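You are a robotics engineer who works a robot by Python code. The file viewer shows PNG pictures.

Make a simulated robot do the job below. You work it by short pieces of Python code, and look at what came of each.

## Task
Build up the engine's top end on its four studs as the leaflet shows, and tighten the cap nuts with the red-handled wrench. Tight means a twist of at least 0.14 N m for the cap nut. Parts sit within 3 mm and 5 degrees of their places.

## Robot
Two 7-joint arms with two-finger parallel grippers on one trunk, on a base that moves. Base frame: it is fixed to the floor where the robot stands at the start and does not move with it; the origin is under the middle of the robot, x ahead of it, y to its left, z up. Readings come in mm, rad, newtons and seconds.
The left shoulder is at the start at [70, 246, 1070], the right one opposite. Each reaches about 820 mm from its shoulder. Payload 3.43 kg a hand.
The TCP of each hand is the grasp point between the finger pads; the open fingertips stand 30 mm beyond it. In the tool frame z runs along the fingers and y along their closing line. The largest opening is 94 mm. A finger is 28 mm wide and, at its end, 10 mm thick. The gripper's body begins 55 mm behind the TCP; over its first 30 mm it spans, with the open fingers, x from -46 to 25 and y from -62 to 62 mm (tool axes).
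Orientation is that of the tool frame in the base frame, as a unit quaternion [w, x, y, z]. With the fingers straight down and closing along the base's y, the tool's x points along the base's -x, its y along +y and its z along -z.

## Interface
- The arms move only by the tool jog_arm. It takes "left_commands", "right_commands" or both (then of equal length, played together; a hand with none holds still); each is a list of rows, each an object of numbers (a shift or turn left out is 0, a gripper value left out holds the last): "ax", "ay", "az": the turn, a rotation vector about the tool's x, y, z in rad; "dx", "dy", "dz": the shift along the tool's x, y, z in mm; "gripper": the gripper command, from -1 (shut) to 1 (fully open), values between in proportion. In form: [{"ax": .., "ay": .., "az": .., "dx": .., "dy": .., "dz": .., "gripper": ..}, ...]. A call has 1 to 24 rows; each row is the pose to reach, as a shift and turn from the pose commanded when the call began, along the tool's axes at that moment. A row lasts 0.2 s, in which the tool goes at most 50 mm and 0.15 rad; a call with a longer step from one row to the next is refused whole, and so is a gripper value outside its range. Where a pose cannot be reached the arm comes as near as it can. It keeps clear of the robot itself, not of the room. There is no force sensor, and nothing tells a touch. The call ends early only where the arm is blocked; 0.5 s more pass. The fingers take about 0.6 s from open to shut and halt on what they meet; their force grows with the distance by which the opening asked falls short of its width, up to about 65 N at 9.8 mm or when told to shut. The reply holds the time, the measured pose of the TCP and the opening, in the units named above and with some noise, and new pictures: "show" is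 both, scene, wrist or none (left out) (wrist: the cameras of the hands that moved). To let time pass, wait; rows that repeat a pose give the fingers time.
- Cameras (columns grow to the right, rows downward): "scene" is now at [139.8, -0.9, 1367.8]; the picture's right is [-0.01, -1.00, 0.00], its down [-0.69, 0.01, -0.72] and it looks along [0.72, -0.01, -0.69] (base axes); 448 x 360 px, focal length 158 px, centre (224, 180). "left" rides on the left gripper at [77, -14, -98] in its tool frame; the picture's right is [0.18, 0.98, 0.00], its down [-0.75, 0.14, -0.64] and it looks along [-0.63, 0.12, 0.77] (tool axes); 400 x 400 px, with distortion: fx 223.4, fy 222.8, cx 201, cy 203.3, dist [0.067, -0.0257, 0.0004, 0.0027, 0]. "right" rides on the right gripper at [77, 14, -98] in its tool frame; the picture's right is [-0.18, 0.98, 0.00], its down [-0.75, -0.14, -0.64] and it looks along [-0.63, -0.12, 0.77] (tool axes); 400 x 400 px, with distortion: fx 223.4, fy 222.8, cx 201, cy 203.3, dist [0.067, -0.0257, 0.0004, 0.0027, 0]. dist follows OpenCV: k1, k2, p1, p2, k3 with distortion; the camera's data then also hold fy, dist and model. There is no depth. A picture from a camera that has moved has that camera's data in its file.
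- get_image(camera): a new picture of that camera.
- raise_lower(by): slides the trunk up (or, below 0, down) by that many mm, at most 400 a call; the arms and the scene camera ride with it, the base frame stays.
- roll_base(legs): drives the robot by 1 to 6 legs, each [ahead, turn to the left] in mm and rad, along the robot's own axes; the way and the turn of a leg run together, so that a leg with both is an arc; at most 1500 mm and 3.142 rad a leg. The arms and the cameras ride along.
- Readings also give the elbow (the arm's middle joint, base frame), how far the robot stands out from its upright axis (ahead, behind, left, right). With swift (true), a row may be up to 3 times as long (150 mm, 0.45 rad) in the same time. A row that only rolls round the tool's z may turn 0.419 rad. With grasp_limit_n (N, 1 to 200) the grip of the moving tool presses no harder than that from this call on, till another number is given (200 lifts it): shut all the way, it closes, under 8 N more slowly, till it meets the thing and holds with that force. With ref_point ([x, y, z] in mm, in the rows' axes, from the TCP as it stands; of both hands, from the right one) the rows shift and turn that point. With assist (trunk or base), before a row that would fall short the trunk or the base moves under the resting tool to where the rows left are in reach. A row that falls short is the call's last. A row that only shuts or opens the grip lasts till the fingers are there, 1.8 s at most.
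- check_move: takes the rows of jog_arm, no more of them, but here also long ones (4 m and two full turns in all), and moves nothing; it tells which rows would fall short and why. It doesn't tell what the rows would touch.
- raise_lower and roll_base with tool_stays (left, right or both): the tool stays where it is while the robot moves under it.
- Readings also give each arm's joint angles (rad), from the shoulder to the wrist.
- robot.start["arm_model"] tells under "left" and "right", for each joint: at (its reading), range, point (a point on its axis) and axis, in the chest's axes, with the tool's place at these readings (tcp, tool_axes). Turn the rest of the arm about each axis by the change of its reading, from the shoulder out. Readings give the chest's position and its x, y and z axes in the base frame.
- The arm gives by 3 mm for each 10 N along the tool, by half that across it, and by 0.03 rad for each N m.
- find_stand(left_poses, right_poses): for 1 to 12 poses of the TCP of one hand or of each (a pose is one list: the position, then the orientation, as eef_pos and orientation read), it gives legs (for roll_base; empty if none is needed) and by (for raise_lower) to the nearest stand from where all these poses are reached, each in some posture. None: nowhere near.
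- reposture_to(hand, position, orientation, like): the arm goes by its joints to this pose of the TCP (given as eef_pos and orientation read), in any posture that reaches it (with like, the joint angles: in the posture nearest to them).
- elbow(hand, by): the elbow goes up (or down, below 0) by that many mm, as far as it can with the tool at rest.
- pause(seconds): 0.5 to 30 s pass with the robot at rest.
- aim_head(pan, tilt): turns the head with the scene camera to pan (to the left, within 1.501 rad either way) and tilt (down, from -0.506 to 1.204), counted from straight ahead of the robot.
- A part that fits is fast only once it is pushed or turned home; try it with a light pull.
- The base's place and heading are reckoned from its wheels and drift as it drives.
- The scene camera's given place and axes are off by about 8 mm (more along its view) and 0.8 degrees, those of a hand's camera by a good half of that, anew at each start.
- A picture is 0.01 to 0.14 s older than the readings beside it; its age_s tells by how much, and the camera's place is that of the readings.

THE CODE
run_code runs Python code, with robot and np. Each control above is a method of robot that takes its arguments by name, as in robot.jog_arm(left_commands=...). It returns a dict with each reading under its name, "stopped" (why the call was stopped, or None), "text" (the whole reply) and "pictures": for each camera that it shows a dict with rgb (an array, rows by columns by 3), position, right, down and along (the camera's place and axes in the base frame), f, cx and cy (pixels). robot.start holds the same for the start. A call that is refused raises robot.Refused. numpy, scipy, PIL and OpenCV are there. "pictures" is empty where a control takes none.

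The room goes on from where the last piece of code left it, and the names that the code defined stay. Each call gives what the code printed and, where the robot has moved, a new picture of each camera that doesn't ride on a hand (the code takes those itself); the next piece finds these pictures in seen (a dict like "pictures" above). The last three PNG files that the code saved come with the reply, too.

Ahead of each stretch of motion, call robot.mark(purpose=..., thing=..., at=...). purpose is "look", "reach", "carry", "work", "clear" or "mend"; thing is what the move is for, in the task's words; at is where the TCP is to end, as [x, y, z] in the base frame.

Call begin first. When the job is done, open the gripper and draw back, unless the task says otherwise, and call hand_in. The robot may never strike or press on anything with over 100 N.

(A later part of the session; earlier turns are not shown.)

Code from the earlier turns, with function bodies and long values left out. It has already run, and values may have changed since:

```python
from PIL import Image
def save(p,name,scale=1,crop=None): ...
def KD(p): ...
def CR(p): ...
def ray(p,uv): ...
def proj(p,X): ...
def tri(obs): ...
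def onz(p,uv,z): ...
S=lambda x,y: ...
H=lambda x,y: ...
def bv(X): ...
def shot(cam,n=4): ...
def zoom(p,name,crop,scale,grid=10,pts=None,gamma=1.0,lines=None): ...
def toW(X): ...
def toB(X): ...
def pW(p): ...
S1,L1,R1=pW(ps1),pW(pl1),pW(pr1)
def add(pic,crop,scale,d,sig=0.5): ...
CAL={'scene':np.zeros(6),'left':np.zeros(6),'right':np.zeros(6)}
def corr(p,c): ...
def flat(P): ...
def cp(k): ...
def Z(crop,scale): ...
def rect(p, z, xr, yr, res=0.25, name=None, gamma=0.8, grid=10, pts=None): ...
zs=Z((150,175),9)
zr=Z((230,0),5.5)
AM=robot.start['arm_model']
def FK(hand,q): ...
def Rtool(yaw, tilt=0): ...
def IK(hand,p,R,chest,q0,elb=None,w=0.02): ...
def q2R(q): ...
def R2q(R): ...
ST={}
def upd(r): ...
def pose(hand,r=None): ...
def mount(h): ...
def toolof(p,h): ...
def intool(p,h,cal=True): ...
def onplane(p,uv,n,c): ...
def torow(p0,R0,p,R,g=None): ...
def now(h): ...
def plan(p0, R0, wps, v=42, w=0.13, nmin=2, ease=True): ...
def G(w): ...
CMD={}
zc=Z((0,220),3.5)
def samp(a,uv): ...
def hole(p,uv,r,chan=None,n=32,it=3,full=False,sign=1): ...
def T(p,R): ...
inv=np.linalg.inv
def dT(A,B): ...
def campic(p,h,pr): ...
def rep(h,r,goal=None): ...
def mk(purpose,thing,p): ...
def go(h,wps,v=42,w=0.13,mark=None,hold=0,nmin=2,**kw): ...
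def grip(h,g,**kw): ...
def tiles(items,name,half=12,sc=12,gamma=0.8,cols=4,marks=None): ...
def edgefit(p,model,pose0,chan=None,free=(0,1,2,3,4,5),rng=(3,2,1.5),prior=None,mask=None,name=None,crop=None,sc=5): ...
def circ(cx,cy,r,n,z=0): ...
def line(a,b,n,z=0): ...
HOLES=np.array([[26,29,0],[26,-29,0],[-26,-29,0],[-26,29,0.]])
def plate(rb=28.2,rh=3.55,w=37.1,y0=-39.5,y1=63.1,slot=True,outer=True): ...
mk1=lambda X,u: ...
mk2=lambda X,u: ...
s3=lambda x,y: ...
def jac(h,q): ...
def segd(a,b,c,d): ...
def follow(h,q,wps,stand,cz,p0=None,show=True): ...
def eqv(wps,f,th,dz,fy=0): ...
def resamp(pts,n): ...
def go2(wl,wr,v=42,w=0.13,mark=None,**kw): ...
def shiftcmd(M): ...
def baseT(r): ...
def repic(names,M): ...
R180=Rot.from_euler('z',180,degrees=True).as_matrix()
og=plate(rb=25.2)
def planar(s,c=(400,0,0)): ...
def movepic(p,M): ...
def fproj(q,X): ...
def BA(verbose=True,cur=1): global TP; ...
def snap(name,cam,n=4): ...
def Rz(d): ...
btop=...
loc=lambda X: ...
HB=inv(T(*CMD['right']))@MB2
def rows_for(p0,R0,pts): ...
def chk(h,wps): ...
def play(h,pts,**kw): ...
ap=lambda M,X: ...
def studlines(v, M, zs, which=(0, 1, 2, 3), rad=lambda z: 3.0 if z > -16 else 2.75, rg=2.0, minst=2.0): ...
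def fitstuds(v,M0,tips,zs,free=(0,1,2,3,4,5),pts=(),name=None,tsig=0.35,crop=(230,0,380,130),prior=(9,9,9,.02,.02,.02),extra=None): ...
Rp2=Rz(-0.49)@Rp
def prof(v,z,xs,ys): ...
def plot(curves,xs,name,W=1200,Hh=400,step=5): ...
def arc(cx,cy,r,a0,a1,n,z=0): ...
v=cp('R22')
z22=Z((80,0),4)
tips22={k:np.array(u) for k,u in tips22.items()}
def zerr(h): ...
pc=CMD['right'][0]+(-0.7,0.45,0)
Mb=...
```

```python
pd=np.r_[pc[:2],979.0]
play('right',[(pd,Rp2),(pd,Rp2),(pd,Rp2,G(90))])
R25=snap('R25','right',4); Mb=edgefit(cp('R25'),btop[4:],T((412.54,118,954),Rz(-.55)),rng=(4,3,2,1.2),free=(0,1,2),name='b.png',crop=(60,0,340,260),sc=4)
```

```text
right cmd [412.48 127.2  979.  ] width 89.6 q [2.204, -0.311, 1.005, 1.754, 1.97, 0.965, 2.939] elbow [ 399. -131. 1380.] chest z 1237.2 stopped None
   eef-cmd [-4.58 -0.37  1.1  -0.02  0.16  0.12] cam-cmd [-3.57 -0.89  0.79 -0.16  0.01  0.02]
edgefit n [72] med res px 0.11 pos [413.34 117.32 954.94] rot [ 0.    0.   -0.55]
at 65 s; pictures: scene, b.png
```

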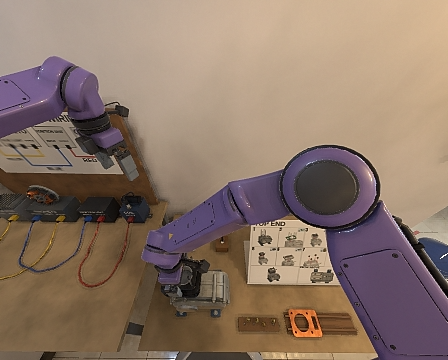

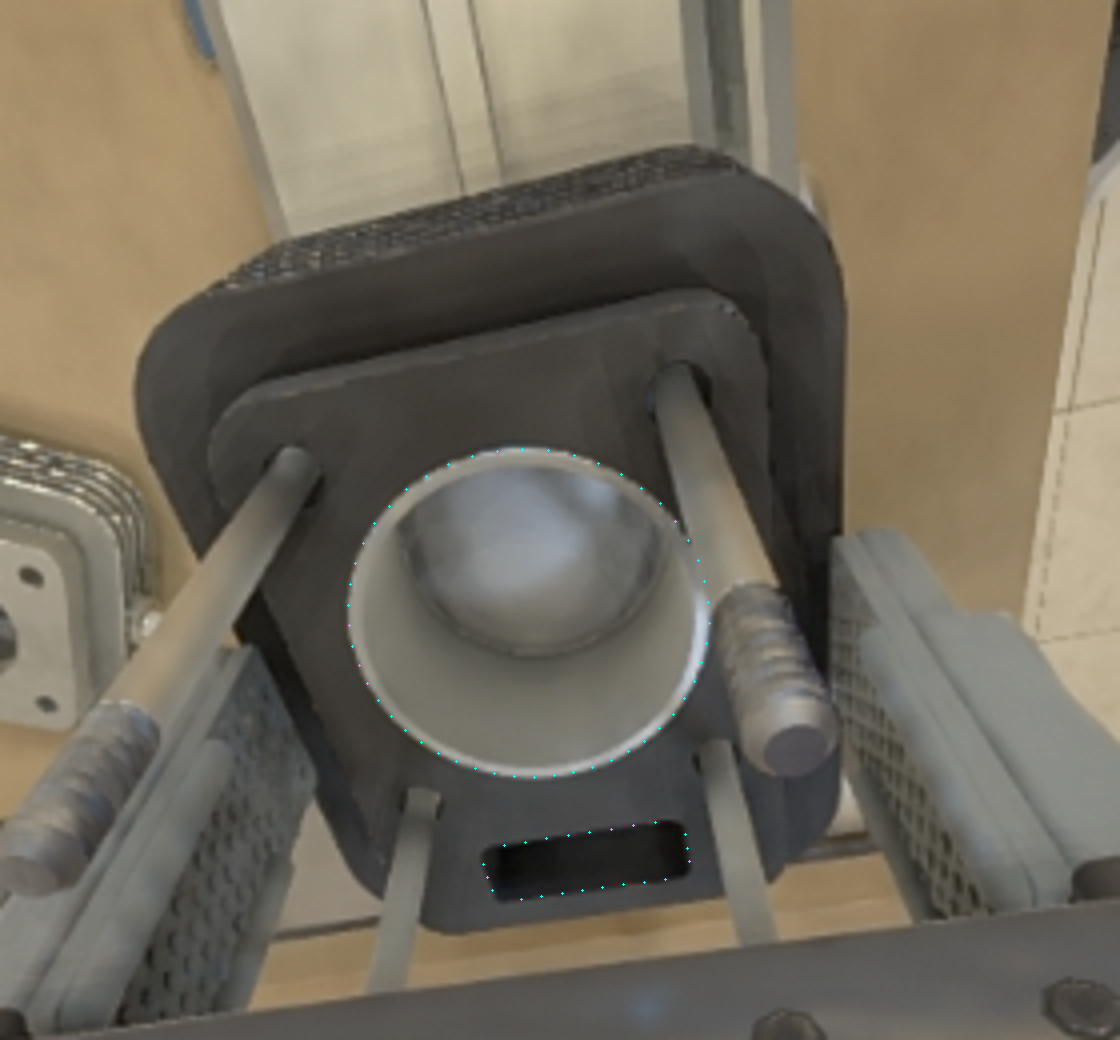

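```python
Ro=Rtool(-90)
wp=[((412.5,127,1078),Rp2,1),((420,0,1075),Ro,1),((400,-170,950),Ro,1),((314.4,-304,835),Ro,1)]
back=[((314.4,-304,776),Ro),((330,-290,880),Rtool(-70)),((400,-150,990),Rtool(0)),((420,20,1080),Rtool(70)),((410,123,1070),Rtool(90)),((410,123,985),Rtool(90))]
chk('right',wp+back)
follow('right',ST['right_joint angles'],wp+back,(103,0,0),1237)
```

```text
right hand would fall short: row 4, 5, 6, 7, 8, 9 (row 4: joint 4, 7 at its end (1 is at the shoulder); short by 185.0 mm and 0.0 rad; another posture of the arm reaches the last pose; with assist the robot looks for a place from which the rows are in reach)
[ 412.  127. 1078.] err 0.0 q [ 2.33 -0.17  1.17  1.76  2.    1.21  2.8 ] elb [ 385. -170. 1422.] {'leaftop': 394, 'leafside': 394, 'wrench': 411, 'studs': 232}
[ 420    0 1075] err 0.0 q [2.43 0.2  1.02 2.15 1.94 1.11 2.76] elb [ 373. -279. 1446.] {'leaftop': 334, 'leafside': 334, 'wrench': 399, 'studs': 256}
[ 400 -170  950] err 0.0 q [2.43 0.38 0.39 2.49 1.48 0.62 2.99] elb [ 372. -342. 1427.] {'leaftop': 235, 'leafside': 241, 'wrench': 334, 'studs': 303}
[ 314. -304.  835.] err 21.7 q [ 2.2   1.02 -0.16  2.48  0.44  0.79  3.  ] elb [ 309. -495. 1301.] {'leaftop': 276, 'leafside': 312, 'wrench': 403, 'studs': 429}
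[ 314. -304.  776.] err 0.0 q [1.79 1.09 0.15 2.3  0.33 0.82 3.  ] elb [ 314. -501. 1238.] {'leaftop': 275, 'leafside': 289, 'wrench': 389, 'studs': 429}
[ 330 -290  880] err 36.6 q [ 2.34  0.62 -0.16  2.51  0.56  0.54  3.  ] elb [ 359. -419. 1378.] {'leaftop': 248, 'leafside': 302, 'wrench': 390, 'studs': 420}
[ 400 -150  990] err 39.0 q [ 2.88 -0.34  0.36  2.51  0.81 -0.38  3.  ] elb [ 270. -139. 1489.] {'leaftop': 261, 'leafside': 263, 'wrench': 357, 'studs': 301}
[ 420   20 1080] err 15.0 q [ 2.9  -0.22  0.8   2.1   0.19 -0.84  2.99] elb [ 259. -162. 1502.] {'leaftop': 345, 'leafside': 345, 'wrench': 402, 'studs': 252}
[ 410  123 1070] err 0.0 q [ 2.7  -0.37  0.97  1.78  0.03 -0.96  2.99] elb [ 299. -118. 1466.] {'leaftop': 394, 'leafside': 394, 'wrench': 404, 'studs': 224}
[410 123 985] err 32.9 q [ 2.5  -0.4   0.89  1.78 -0.19 -0.76  3.  ] elb [ 342. -112. 1433.] {'leaftop': 339, 'leafside': 339, 'wrench': 339, 'studs': 161}
at 65 s; pictures: scene
```

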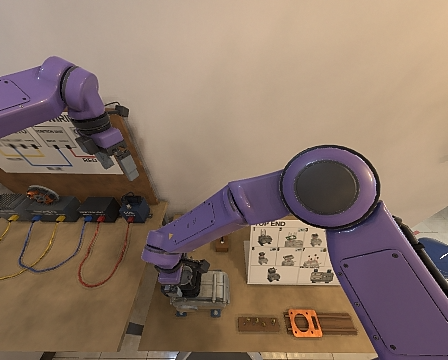

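```python
def sols(h,p,R,ch,els,seeds=6):
    lo,hi=np.array(AM[h]['range']).T; rng=np.random.default_rng(0); out=[]
    for el in els:
        seen_=[]
        for k in range(seeds):
            q0=np.array([1.8,0.8,0.7,2.0,1.5*(1 if k%2==0 else -1)*rng.uniform(.3,1.5),1.2*(1 if k<4 else -1),rng.uniform(-2.5,2.5)])
            q,e,P=IK(h,np.array(p,float),R,np.array(ch,float),q0,elb=el,w=0.001)
            if e<1 and abs(P[3][2]-el)<30 and not any(np.abs(q-s).max()<0.3 for s in seen_): seen_.append(q); print('  ',q,P[3].round())
for ch in((103,0,1237),(0,0,1237)):
  for yw in(90,-90):
    print(ch,yw); sols('right',(314.4,-304,776),Rtool(yw),ch,(1050,1150,1230))
```

```text
(103, 0, 1237) 90
   [-0.48  1.39  2.57  2.3   0.28  1.18 -0.85] [ 164. -528. 1166.]
   [-0.48  1.39  2.57  2.3  -2.21 -1.18  2.94] [ 164. -528. 1166.]
   [ 1.75  1.17  0.2   2.3   0.34  0.86 -0.25] [ 294. -511. 1230.]
   [ 1.65 -0.4  -0.34  2.3  -0.79  0.86  2.16] [ 445. -142. 1230.]
   [ 1.75  1.17  0.2   2.3  -2.35 -0.86 -2.93] [ 294. -511. 1230.]
(103, 0, 1237) -90
   [-0.48  1.39  2.57  2.3  -2.21 -1.18 -0.2 ] [ 164. -528. 1166.]
   [1.75 1.17 0.2  2.3  0.34 0.86 2.9 ] [ 294. -511. 1230.]
   [ 1.75  1.17  0.2   2.3  -2.35 -0.86  0.21] [ 294. -511. 1230.]
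   [ 1.65 -0.4  -0.34  2.3  -0.79  0.86 -0.98] [ 445. -142. 1230.]
(0, 0, 1237) 90
   [ 0.56  1.3   1.76  2.08  0.56  1.23 -0.97] [ 131. -517. 1150.]
   [ 1.69  1.06  0.47  2.08  0.79  0.83 -0.54] [ 226. -492. 1230.]
   [ 1.61  1.13  0.59  2.08 -1.91 -0.9   3.  ] [ 210. -501. 1218.]
   [ 1.75 -0.4  -0.39  2.08 -1.16  0.64  2.66] [ 341. -144. 1260.]
(0, 0, 1237) -90
   [ 0.56  1.3   1.76  2.08 -1.91 -1.23 -0.29] [ 131. -517. 1150.]
   [1.69 1.06 0.48 2.08 0.79 0.83 2.61] [ 226. -492. 1230.]
   [ 1.69  1.06  0.47  2.08 -1.92 -0.83 -0.1 ] [ 226. -492. 1230.]
   [ 1.75 -0.4  -0.39  2.08  2.3  -0.64  2.99] [ 341. -144. 1260.]
at 65 s; pictures: none, as the robot has not moved
```

```python
up=[((412.5,127,1078),Rp2)]
A1=[((400,0,1060),Ro),((350,-180,930),Ro),((314.4,-304,835),Ro)]+back
print('stand A, pick -90'); chk('right',up+[((420,20,1078),Ro)]+eqv(A1,-103,0,0))
B2=[((430,0,1070),Rtool(-50)),((420,-170,950),Rtool(20)),((370,-280,860),Rtool(70)),((314.4,-304,830),Rtool(90)),((314.4,-304,776),Rtool(90)),((350,-290,860),Rtool(80)),((440,-150,990),Rtool(20)),((440,20,1080),Rtool(-60)),((412,126,1070),Ro),((412,126,985),Ro)]
print('stand B, pick +90'); chk('right',up+B2)
B3=[((440,0,1070),Ro),((440,-170,930),Rtool(-75)),((380,-290,830),Rtool(-75)),((314.4,-304,800),Ro),((314.4,-304,776),Ro),((330,-300,810),Rtool(-80)),((440,-170,930),Rtool(0)),((440,20,1080),Rtool(70)),((410,123,1070),Rtool(90)),((410,123,985),Rtool(90))]
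print('stand B, pick -90'); chk('right',up+B3)
```

```text
stand A, pick -90
every row is in reach
stand B, pick +90
right hand would fall short: row 8 (row 8: joint 4 at its end (1 is at the shoulder); short by 171.0 mm and 0.855 rad; another posture of the arm reaches the last pose; with assist the robot looks for a place from which the rows are in reach)
stand B, pick -90
every row is in reach
at 65 s; pictures: scene
```

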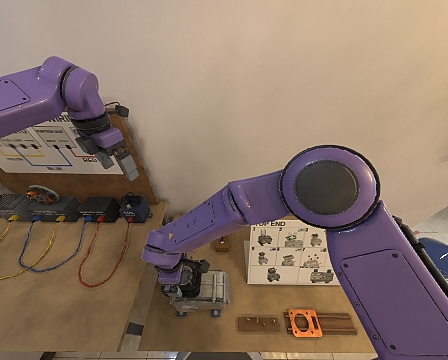

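```python
wp=[((411,127,1040),Rp2,G(90)),((413,122,1082),Rp2,1),((432,0,1060),Rtool(-86),1),((425,-170,915),Rtool(-78),1),((368,-283,828),Rtool(-80),1),((314.4,-305,803),Ro,1)]
back=[((314.4,-305,776),Ro),((330,-300,812),Rtool(-80)),((425,-170,925),Rtool(-10)),((440,20,1080),Rtool(70)),((410,123,1070),Rtool(90)),((410,123,985),Rtool(90))]
r=chk('right',wp+back)
if 'every row' in r['text']:
    mk('clear','barrel',(413,122,1082))
    go('right',wp,mark=('reach','orange gasket'))
    R26=snap('R26','right',6)
    Mo=edgefit(cp('R26'),og,T((314.4,-297.5,752.3),R180),free=(0,1,2,5),rng=(7,5,3,2,1.2),name='b.png',crop=(60,0,340,260),sc=4)
```

```text
every row is in reach
right cmd [ 314.4 -305.   803. ] width 93.6 q [2.028, 1.347, 0.017, 2.388, 0.407, 0.96, 2.646] elbow [ 242. -526. 1238.] chest z 1238.2 stopped None
   eef-cmd [-1.07 -2.28  2.2  -0.04  0.32  0.36] cam-cmd [-0.97 -2.47  2.16  0.01  0.23  0.4 ]
edgefit n [212] med res px 0.2 pos [ 317.46 -296.22  752.43] rot [  0.     0.   179.52]
at 70 s; pictures: scene, b.png
```

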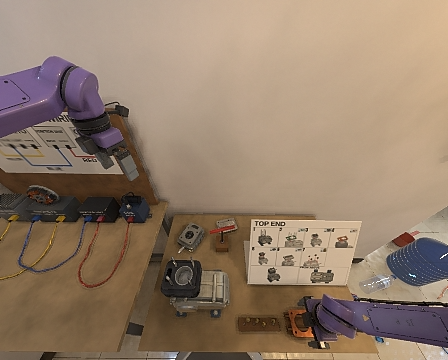

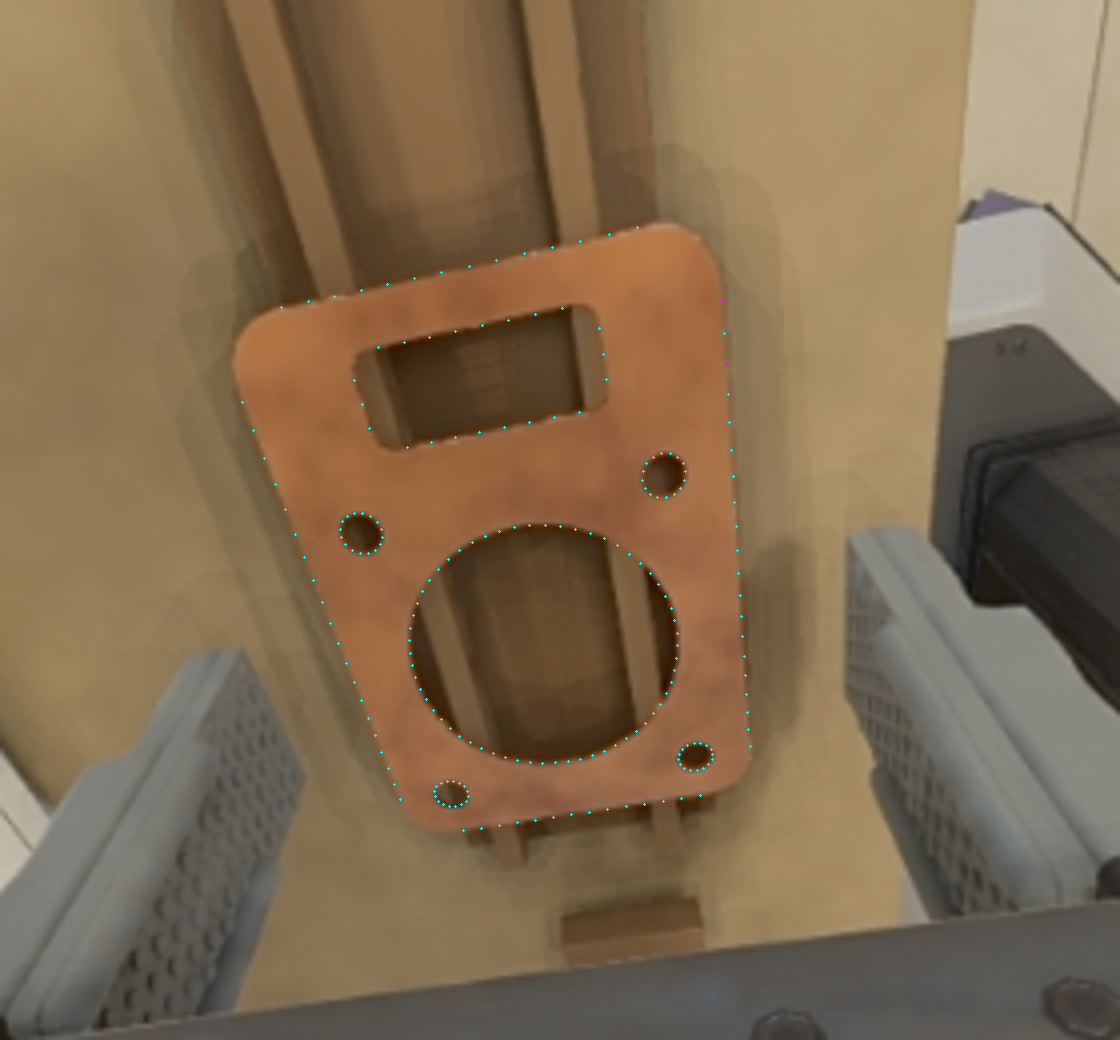

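```python
Ro2=Rtool(-90.45); po=np.array([317.45,-300.5,775.8])
go('right',[(po,Ro2)],v=14,mark=('reach','orange gasket'))
R27=snap('R27','right',3)
Mo=edgefit(cp('R27'),og,Mo,rng=(3,2,1.2))
if abs(Mo[0,3]-po[0])<2 and abs(Mo[2,3]-752.4)<2:
    grip('right',-1,grasp_limit_n=16)
    mk('carry','orange gasket',(410,120,985))
    go('right',[(po+(2,0,22),Ro2)],v=16)
    R28=snap('R28','right',4)
    Mo2=edgefit(cp('R28'),og,T((2,0,22),np.eye(3))@Mo,rng=(3,2,1.2),name='b.png',crop=(60,0,340,260),sc=4)
    HO=inv(T(*CMD['right']))@Mo2; print(HO[:3,3])
```

```text
right cmd [ 317.45 -300.5   775.8 ] width 93.6 q [1.637, 1.264, 0.351, 2.288, 0.358, 0.934, 2.761] elbow [ 271. -514. 1219.] chest z 1241.1 stopped None
   eef-cmd [-0.17 -1.79  1.4  -0.52  0.26  0.23] cam-cmd [-1.75 -0.78  0.39 -0.54  0.33  0.28]
edgefit n [214] med res px 0.2 pos [ 316.6  -296.69  753.13] rot [ -0.59   0.4  179.62]
right cmd [ 317.45 -300.5   775.8 ] width 73.7 q [1.641, 1.269, 0.349, 2.285, 0.37, 0.92, 2.752] elbow [ 271. -519. 1220.] chest z 1241.1 stopped None
   eef-cmd [ 0.29 -1.98  0.9  -0.11  0.23  0.39] cam-cmd [-1.29 -2.45  0.19 -0.01  0.35  0.43]
right cmd [ 319.45 -300.5   797.8 ] width 73.7 q [1.792, 1.379, 0.265, 2.354, 0.403, 0.997, 2.611] elbow [ 239. -524. 1228.] chest z 1241.1 stopped None
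   eef-cmd [-1.21 -3.09  1.7   0.05  0.25  0.39] cam-cmd [-1.07 -3.01  0.49  0.07  0.39  0.33]
edgefit n [197] med res px 0.22 pos [ 319.51 -296.84  775.75] rot [ -0.3    1.4  179.27]
[-3.66 -0.03 22.05]
at 75 s; pictures: scene, b.png
```

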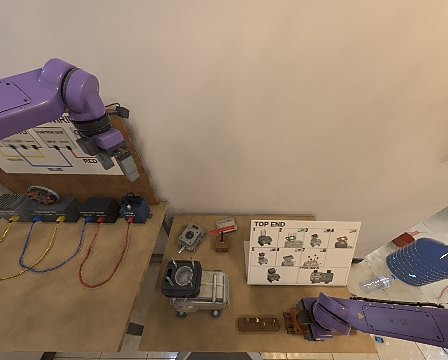

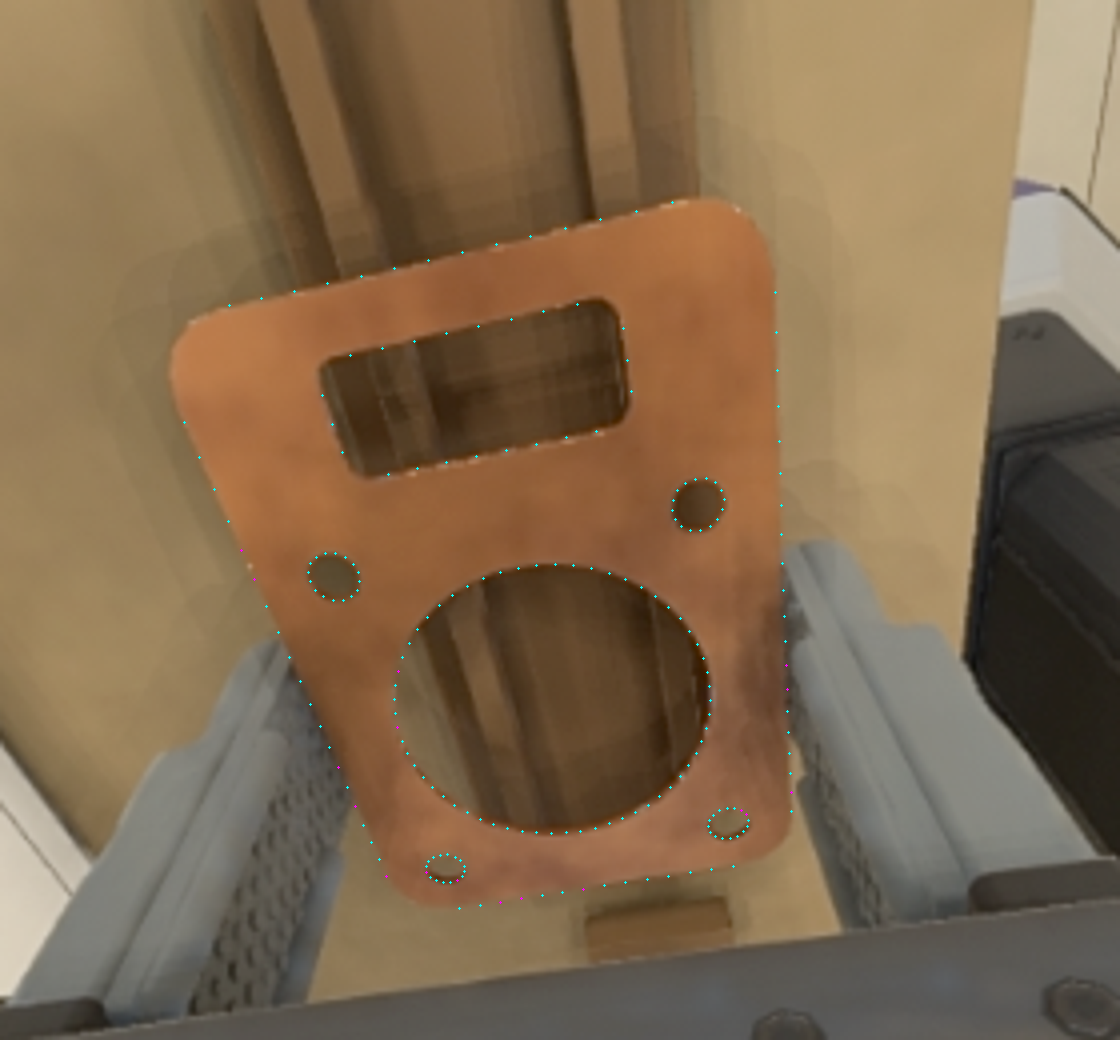

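```python
def visible(h,Tt,Hpart,X,width=73.7,mg=3.5,rb=25.2,solid=False):
    t,Mc=mount(h); cam=corr(intool(R1,h,False),CAL[h]); o=cam['position']; Xt=ap(inv(Tt),X)
    uv=fproj(cam,[Xt])[0]
    if uv.min()<8 or uv[0]>392: return False
    s=np.linspace(0,1,200)[:,None]; P=o+(Xt-o)*s
    ay=np.abs(P[:,1])
    if ((np.abs(P[:,0])<15+mg)&(ay>width/2-mg)&(ay<width/2+np.where(P[:,2]<8,17,11)+mg)&(P[:,2]<30+mg)&(P[:,2]>-55)).any(): return False
    if ((P[:,0]<26)&(P[:,2]<-54)&(ay<64)).any(): return False
    if Hpart is not None:
        Q=ap(inv(Hpart),P); k=np.argmin(np.abs(Q[:,2])); x,y=Q[k,:2]
        inside=abs(x)<37+mg and -39.5-mg<y<63+mg
        if inside and (solid or not(np.hypot(x,y)<rb-mg or (abs(x)<19-mg and 41+mg<y<55.6-mg))): return False
    return True
Rq=Rtool(90); cand=[]
for dx in range(-80,90,4):
    for dy in range(-90,30,4):
        Tt=T((411+dx,116+3.7+dy,1034+16+22),Rq)
        if all(visible('right',Tt,HO,np.array([411,116,1034])+h_) for h_ in HOLES): cand.append((round(np.hypot(dx,dy)),dx,dy))
print(sorted(cand)[:25])
```

```text
[(52, -36, -38)]
at 75 s; pictures: none, as the robot has not moved
```

```python
wp=[((345,-290,825),Rtool(-72)),((420,-180,920),Rtool(-20)),((425,-50,1050),Rtool(40)),((375,81.7,1073),Rq)]
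r=chk('right',wp+[((411,120,1065),Rq),((411,120,985),Rq)])
print(len(plan(*CMD['right'],wp,44,0.143)))
if 'every row' in r['text']:
    go('right',wp,v=44,w=0.143,mark=('carry','orange gasket'))
    R29=snap('R29','right',6)
    zoom(R29,'r.png',(80,20,340,250),4.5,gamma=0.8,pts=proj(cp('R29'),[np.array([411,116,1034])+h_ for h_ in HOLES]))
```

```text
every row is in reach
24
right cmd [ 375.    81.7 1073. ] width 73.7 q [2.201, 0.017, 1.281, 2.021, 1.716, 1.304, -0.154] elbow [ 409. -220. 1402.] chest z 1238.8 stopped None
   eef-cmd [-1.72 -0.92 -1.   -0.48 -0.06  0.1 ] cam-cmd [-1.92 -0.55 -2.02 -0.43 -0.    0.08]
at 80 s; pictures: scene, r.png
```

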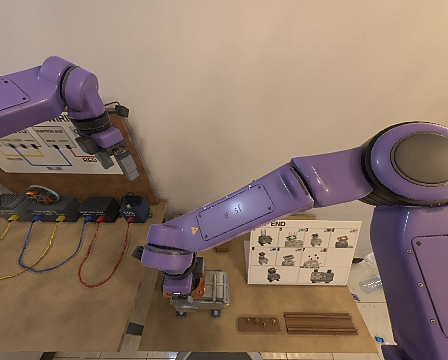

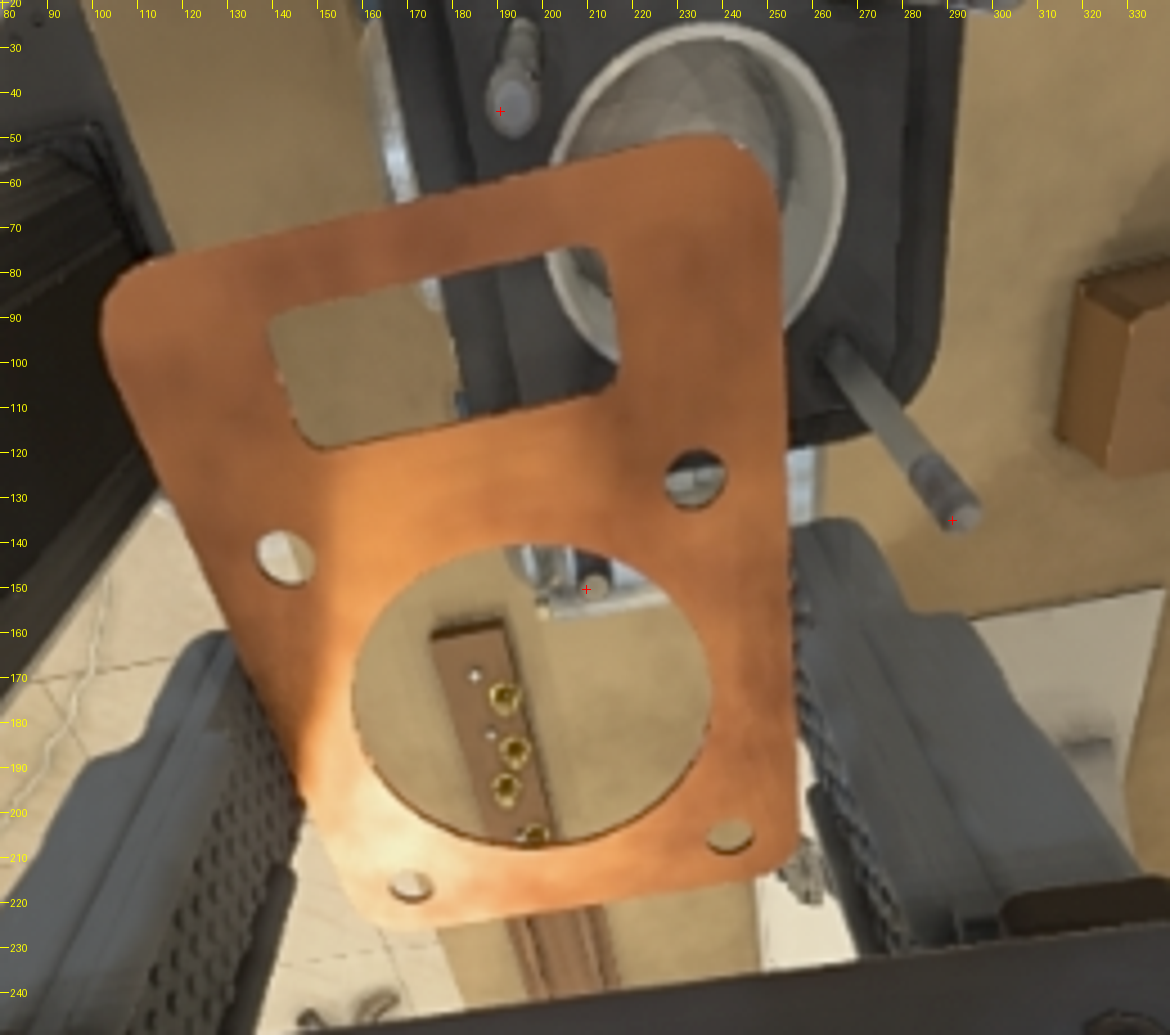

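```python
zoom(R29,'r.png',(170,0,330,165),7,gamma=0.8)
z29=Z((80,20),4.5)
tiles([(R29,u) for u in [proj(cp('R29'),[np.array([413,116.5,1034])+HOLES[0]])[0],z29(965,516),z29(595,586),z29(513,103)]],'a.png',half=12,sc=14,gamma=0.9)
og2=plate(rb=25.2)
Mo3=edgefit(cp('R29'),og2,T(*CMD['right'])@HO,rng=(2,1.2,1))
Mo3=edgefit(cp('R29'),og2,T(*CMD['right'])@HO,rng=(2,1.2,1),chan=(1,0,-1))
```

```text
edgefit n [189] med res px 0.31 pos [ 374.94   78.07 1050.56] rot [-0.27  1.46 -0.32]
edgefit n [201] med res px 0.29 pos [ 374.91   78.   1050.97] rot [ 0.03  0.23 -0.1 ]
at 80 s; pictures: r.png, a.png
```

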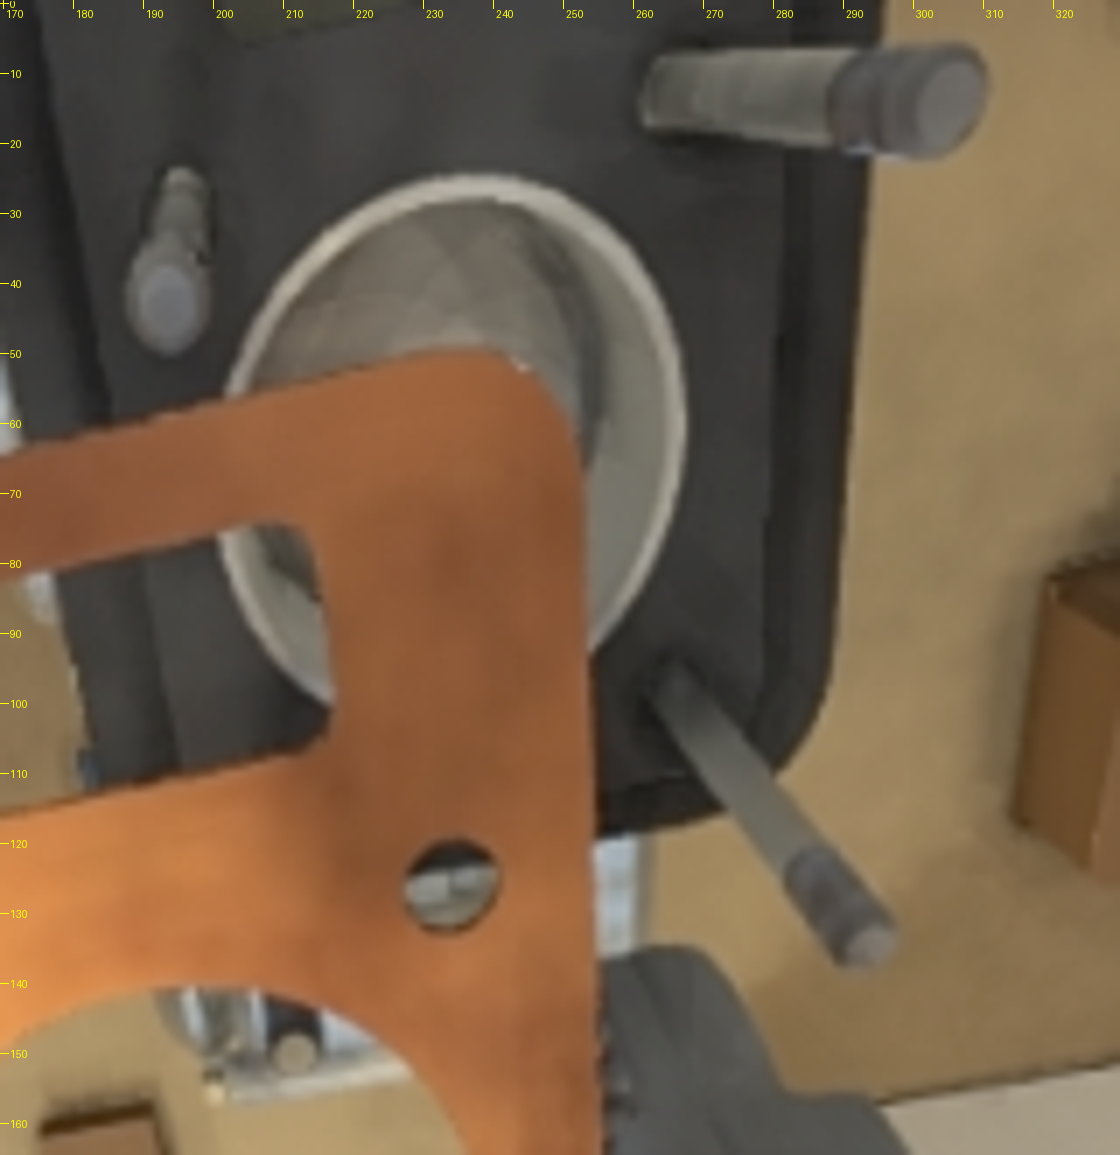

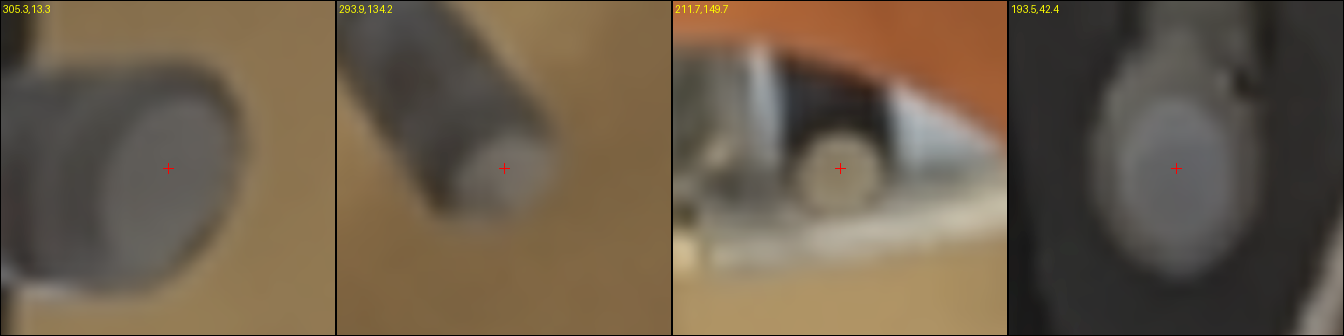

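```python
tips29={0:np.array((305.1,14.0)),1:np.array((293.7,134.6)),2:np.array((211.7,150.0)),3:np.array((193.5,42.3))}
MS29=fitstuds(cp('R29'),T((413,116.5,1034),Rz(-.2)),tips29,{0:range(-70,-3,3),1:range(-70,-3,3),2:[],3:[]},tsig=0.3)
# gasket from its four holes only (mid-thickness)
hm=[circ(h_[0],h_[1],3.55,24) for h_ in HOLES]
Mh=edgefit(cp('R29'),hm,Mo3,rng=(1.5,1.2,1),chan=(1,0,-1),free=(0,1,5))
Mh2=edgefit(cp('R29'),hm,Mo3,rng=(1.5,1.2,1),free=(0,1,5))
for i,h_ in enumerate(HOLES):
    u=proj(cp('R29'),ap(Mo3,[h_]))[0]; c,el,e=hole(R29,u,6.5 if h_[1]>0 else 4.3,(1,0,-1),full=True); print(i,onz(cp('R29'),c,1050.0),el[1])
```

```text
studs n 42 pos [ 412.44  116.42 1034.82] rot [ 0.4   0.09 -0.26] sd [0.1  0.08 0.31 0.13 0.21 0.1 ] tipres [[-0.1, 0.1], [-0.0, 0.2], [0.1, -0.0], [0.1, 0.1]]
edgefit n [89] med res px 0.2 pos [ 374.97   77.93 1050.97] rot [0.03 0.23 0.  ]
edgefit n [83] med res px 0.27 pos [ 375.03   78.09 1050.97] rot [ 0.03  0.23 -0.24]
0 [ 401.08  106.69 1050.  ] (12.472382545471191, 13.979330062866211)
1 [ 400.95   48.12 1050.  ] (7.638160228729248, 10.788773536682129)
2 [ 347.66   47.41 1050.  ] (4.918716907501221, 7.436559677124023)
3 [ 348.53  106.45 1050.  ] (11.293181419372559, 14.588168144226074)
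at 80 s; pictures: none, as the robot has not moved
```

```python
p29=CMD['right'][0].copy(); Rq2=Rtool(89.9)
go('right',[(p29+(33,34,-1),Rq2),(p29+(37.5,38.4,-11.5),Rq2)],v=18,mark=('carry','orange gasket'))
R30=snap('R30','right',6); v=cp('R30')
Mo4=edgefit(v,og2,T((37.5,38.4,-11.5),np.eye(3))@Mo3,rng=(2,1.2,1),chan=(1,0,-1),free=(0,1,2,5))
tiles([(R30,u) for u in proj(v,ap(MS29,HOLES))],'a.png',half=12,sc=14,gamma=0.8)
Mb=edgefit(v,[arc(0,0,27.3,0,180,30),line((-14,41.2),(14,41.2),8),line((-14,55.6),(14,55.6),8),line((19,45),(19,52),3),line((-19,45),(-19,52),3)],MS29@T((0,0,-78.3),np.eye(3)),free=(0,1),rng=(2,1.2),name='b.png',crop=(80,0,320,240),sc=4)
print('pred',ap(MS29,[0,0,-78.3]))
```

```text
right cmd [ 412.5  120.1 1061.5] width 73.7 q [2.136, -0.091, 1.248, 1.806, 1.716, 1.328, -0.262] elbow [ 419. -190. 1383.] chest z 1238.8 stopped None
   eef-cmd [-2.42 -1.07  0.1  -0.02  0.16  0.13] cam-cmd [-2.85 -1.58  0.24 -0.02  0.08  0.18]
edgefit n [203] med res px 0.29 pos [ 412.44  116.43 1039.34] rot [ 0.03  0.23 -0.13]
edgefit n [31] med res px 0.15 pos [413.14 116.38 956.53] rot [ 0.4   0.09 -0.26]
pred [412.33 116.97 956.53]
at 82 s; pictures: scene, a.png, b.png
```

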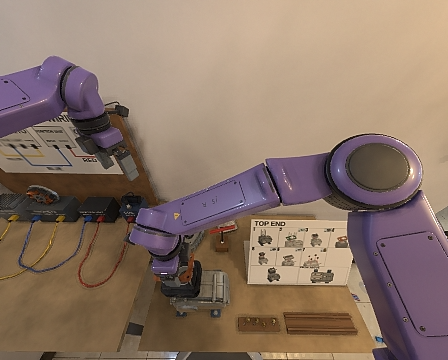

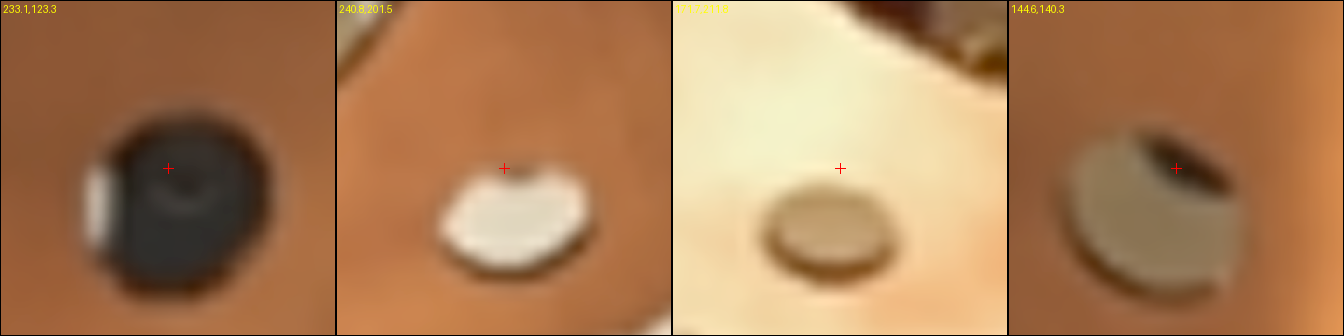

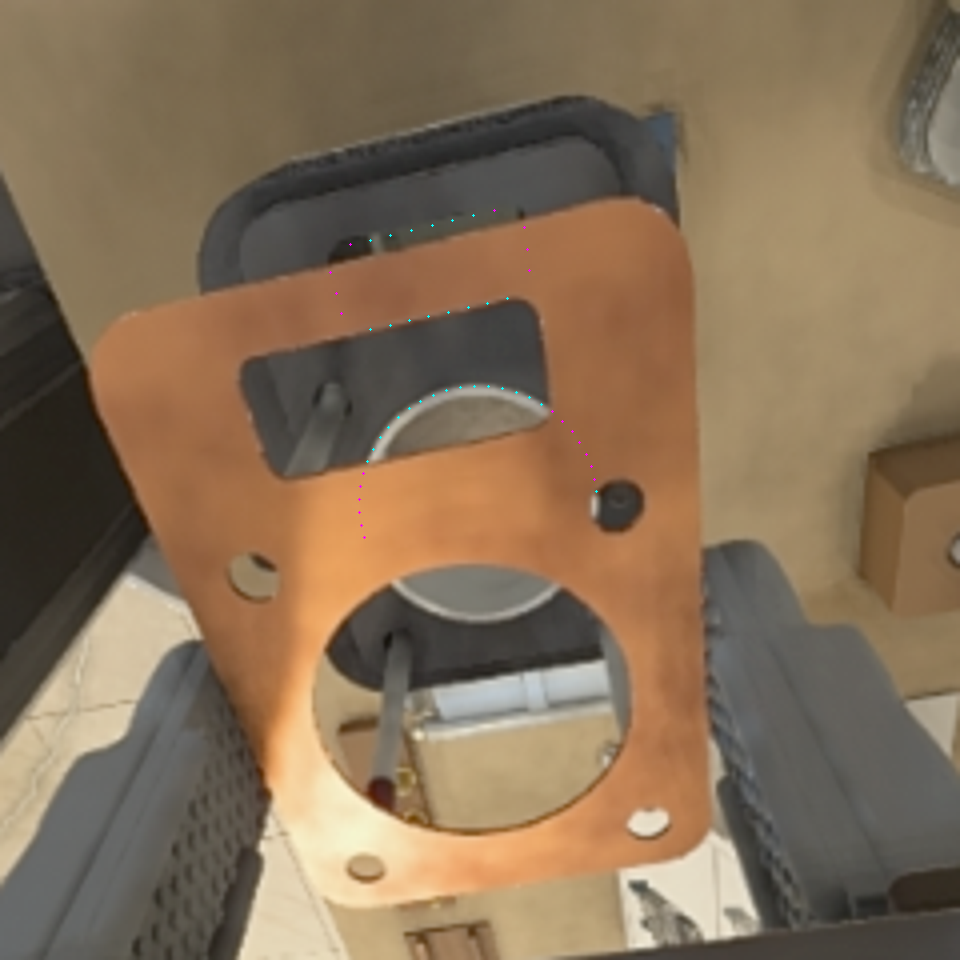

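```python
u30=proj(v,ap(MS29,HOLES))
tips30={0:np.r_[u30[0]+(1.35,-0.9),0.5],1:np.r_[u30[1]+(0.85,-1.6),0.6],3:np.r_[u30[3]+(1.5,-2.4),0.9]}
MS30=fitstuds(v,MS29,tips30,{0:[],1:[],2:range(-72,-14,3),3:range(-74,-42,3)},free=(0,1,2))
ring=[arc(0,0,27.3,35,150,24),arc(0,0,27.3,-135,-50,20)]
edgefit(v,ring,MS30@T((0,0,-78.3),np.eye(3)),free=(0,1,2),rng=(2,1.2),name='b.png',crop=(140,80,240,170),sc=8); print(ap(MS30,[0,0,-78.3]))
edgefit(cp('R29'),[arc(0,0,27.3,-20,150,40)],MS29@T((0,0,-78.3),np.eye(3)),free=(0,1),rng=(2,1.2)); print(ap(MS29,[0,0,-78.3]))
```

```text
studs n 27 pos [ 413.4   116.05 1032.79] rot [ 0.4   0.09 -0.26] sd [0.16 0.27 0.68] tipres [[0.0, -0.1], [0.1, 0.0], [0.9, 1.2]]
edgefit n [41] med res px 0.09 pos [413.04 116.2  955.36] rot [ 0.4   0.09 -0.26]
[413.28 116.6  954.49]
edgefit n [40] med res px 0.09 pos [411.98 116.72 956.53] rot [ 0.4   0.09 -0.26]
[412.33 116.97 956.53]
at 82 s; pictures: b.png
```

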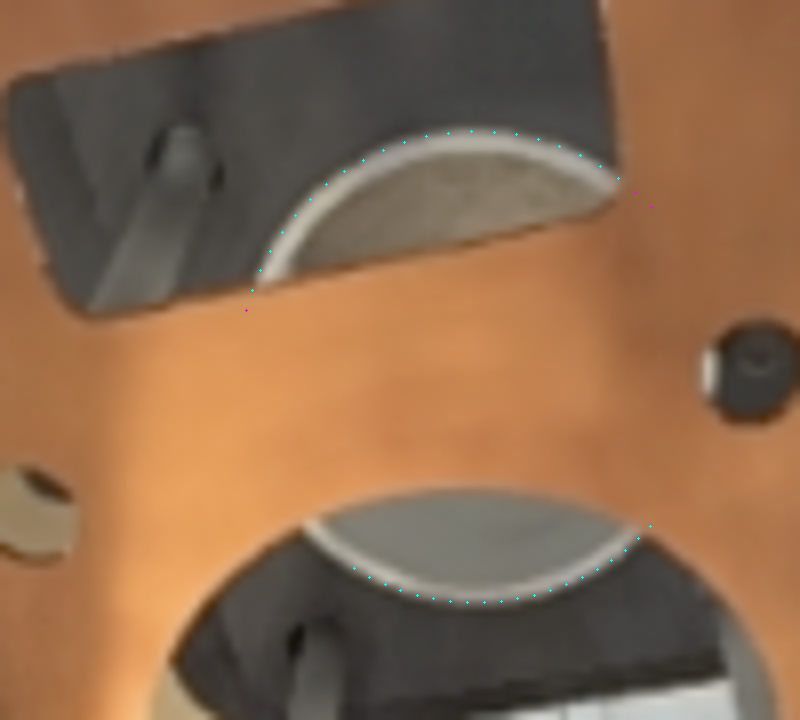

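```python
pe=CMD['right'][0]+(0.95,-0.3,0)
play('right',[(pe+(0,0,-z_),Rq2) for z_ in(1,3,6,9,13,17,20)])
R31=snap('R31','right',4); v=cp('R31')
Mo5=edgefit(v,og2[4:],T((0.95,-0.3,-20),np.eye(3))@Mo4,rng=(2,1.2,1),chan=(1,0,-1),name='b.png',crop=(90,40,290,240),sc=5)
```

```text
right cmd [ 413.45  119.8  1041.5 ] width 73.7 q [2.101, -0.106, 1.215, 1.806, 1.689, 1.29, -0.236] elbow [ 422. -188. 1371.] chest z 1238.8 stopped None
   eef-cmd [-2.7  -1.74 -0.1  -0.09  0.07  0.2 ] cam-cmd [-2.31 -1.81  0.4   0.02  0.09  0.11]
edgefit n [133] med res px 0.24 pos [ 413.44  116.09 1019.03] rot [-0.18  1.32 -0.2 ]
at 83 s; pictures: scene, b.png
```

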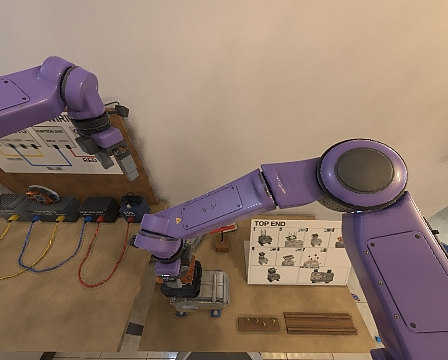

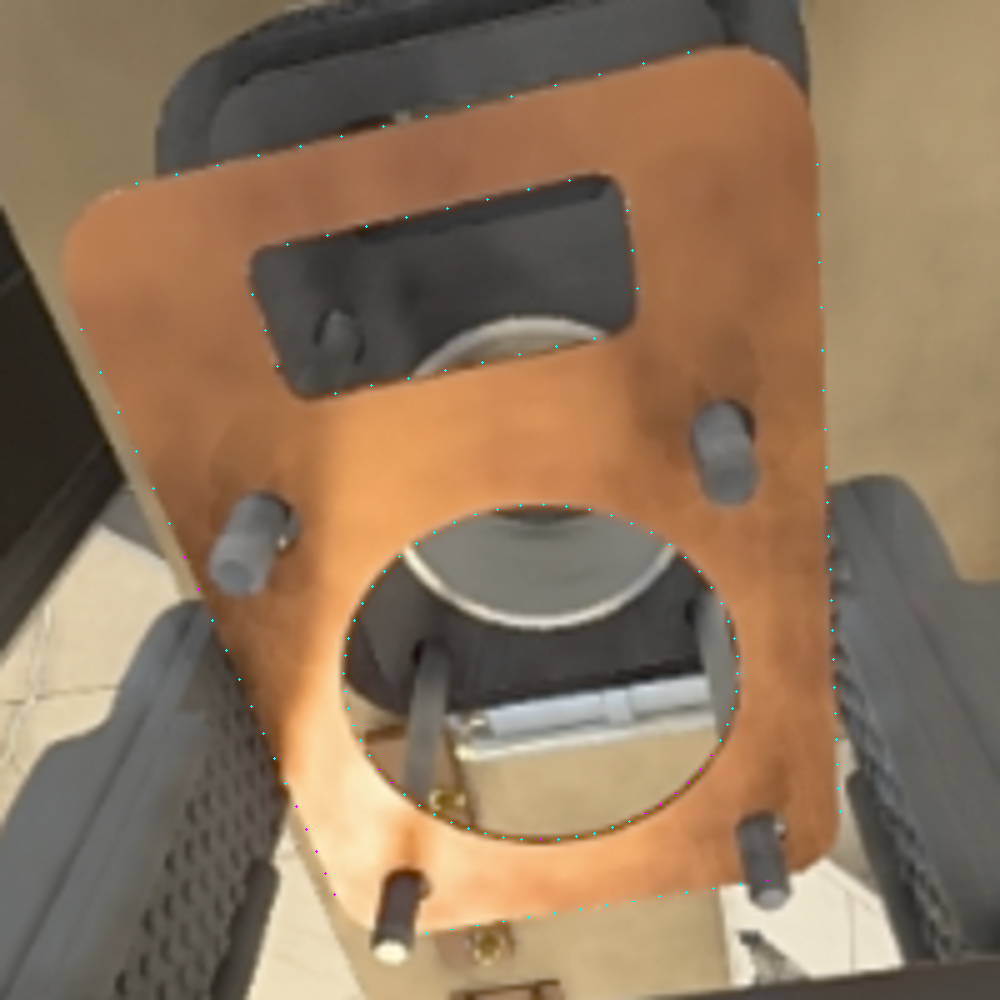

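```python
pf=np.r_[CMD['right'][0][:2]+(-0.3,0.2),986.5]
pts=plan(*CMD['right'],[(pf,Rq2)],v=11)
mk('carry','orange gasket',pf)
play('right',pts+[(pf,Rq2),(pf,Rq2,G(90))])
R32=snap('R32','right',4); v=cp('R32')
Mo6=edgefit(v,og2[4:],T((413.1,116.3,957),Rz(-.2)),rng=(3,2,1.2,1),chan=(1,0,-1),name='b.png',crop=(70,20,310,250),sc=4)
```

```text
right cmd [413.15 120.   986.5 ] width 90.4 q [2.014, -0.169, 1.117, 1.784, 1.635, 1.176, -0.159] elbow [ 433. -165. 1348.] chest z 1237.8 stopped None
   eef-cmd [-0.88 -1.01 -1.6  -0.16 -0.02  0.13] cam-cmd [-1.52 -1.58 -0.31 -0.12  0.1   0.08]
edgefit n [141] med res px 0.22 pos [412.28 116.79 958.02] rot [ 0.17  0.62 -0.32]
at 86 s; pictures: scene, b.png
```

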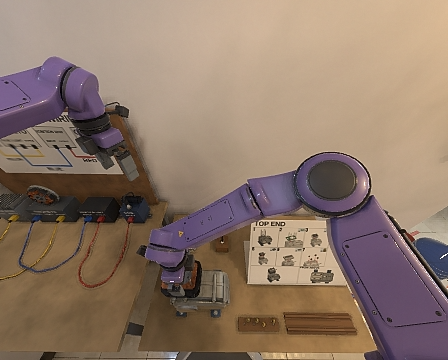

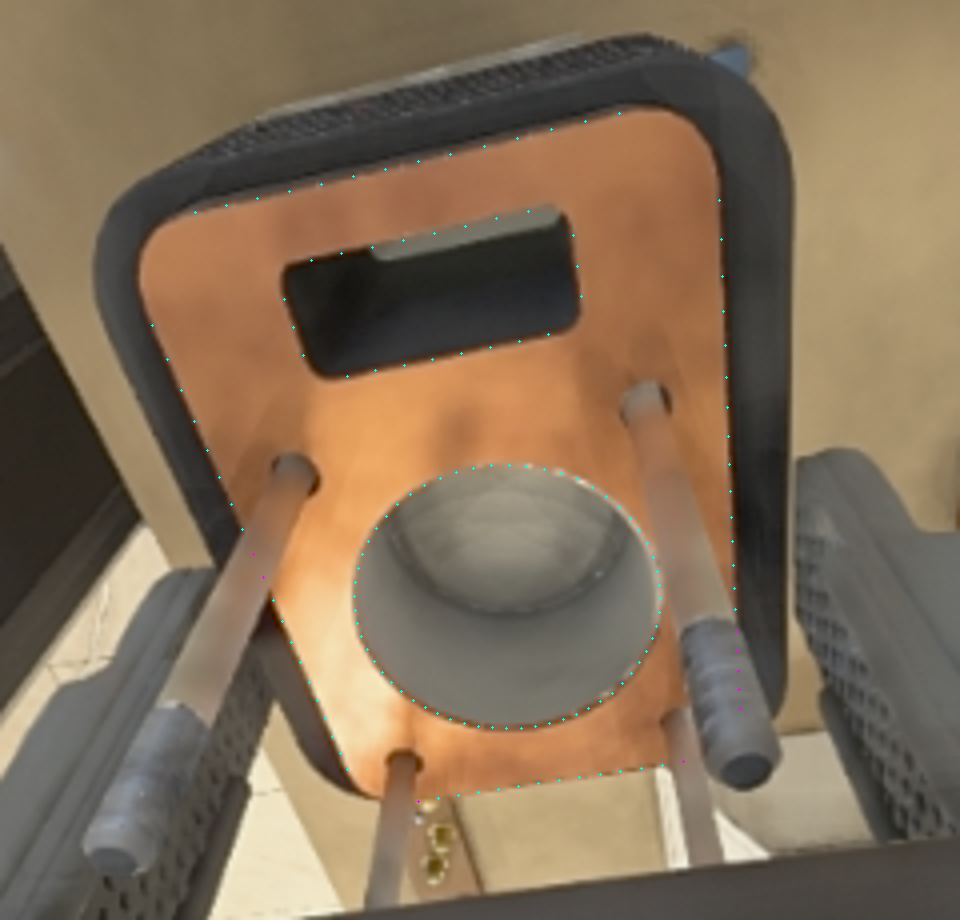

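```python
im=Image.new('RGB',(1500,600))
for i,nm in enumerate(('S2','R1','L1')):
    rect(cp(nm),747,(640,790),(-90,35),0.25,'t.png'); im.paste(Image.open('t.png'),(500*i,0))
im.save('a.png')
zw=Z((220,0),5); zs3=Z((200,140),5)
print('handle left end',tri([(cp('L8'),zw(645,180)),(cp('S1'),zs(535,113)),(cp('S3'),zs3(50,460))]))
print('handle right end',tri([(cp('S1'),zs(775,70)),(cp('R1'),zr(198,1040)),(cp('S3'),zs3(173,435))]))
print('socket top',tri([(cp('L8'),zw(645,60)),(cp('S1'),zs(654,250)),(cp('S3'),zs3(111,512))]))
```

```text
handle left end (array([584.87,  49.12, 905.48]), [array([-0.3, -0.3]), array([ 0.1, -0.4]), array([0. , 0.5])])
handle right end (array([613.13, -56.56, 902.13]), [array([-0.1,  0.1]), array([0.2, 0.2]), array([0.2, 0. ])])
socket top (array([597.33,  -2.75, 790.06]), [array([0.1, 0.2]), array([-0.1,  0.2]), array([ 0.1, -0.3])])
at 86 s; pictures: t.png, a.png
```

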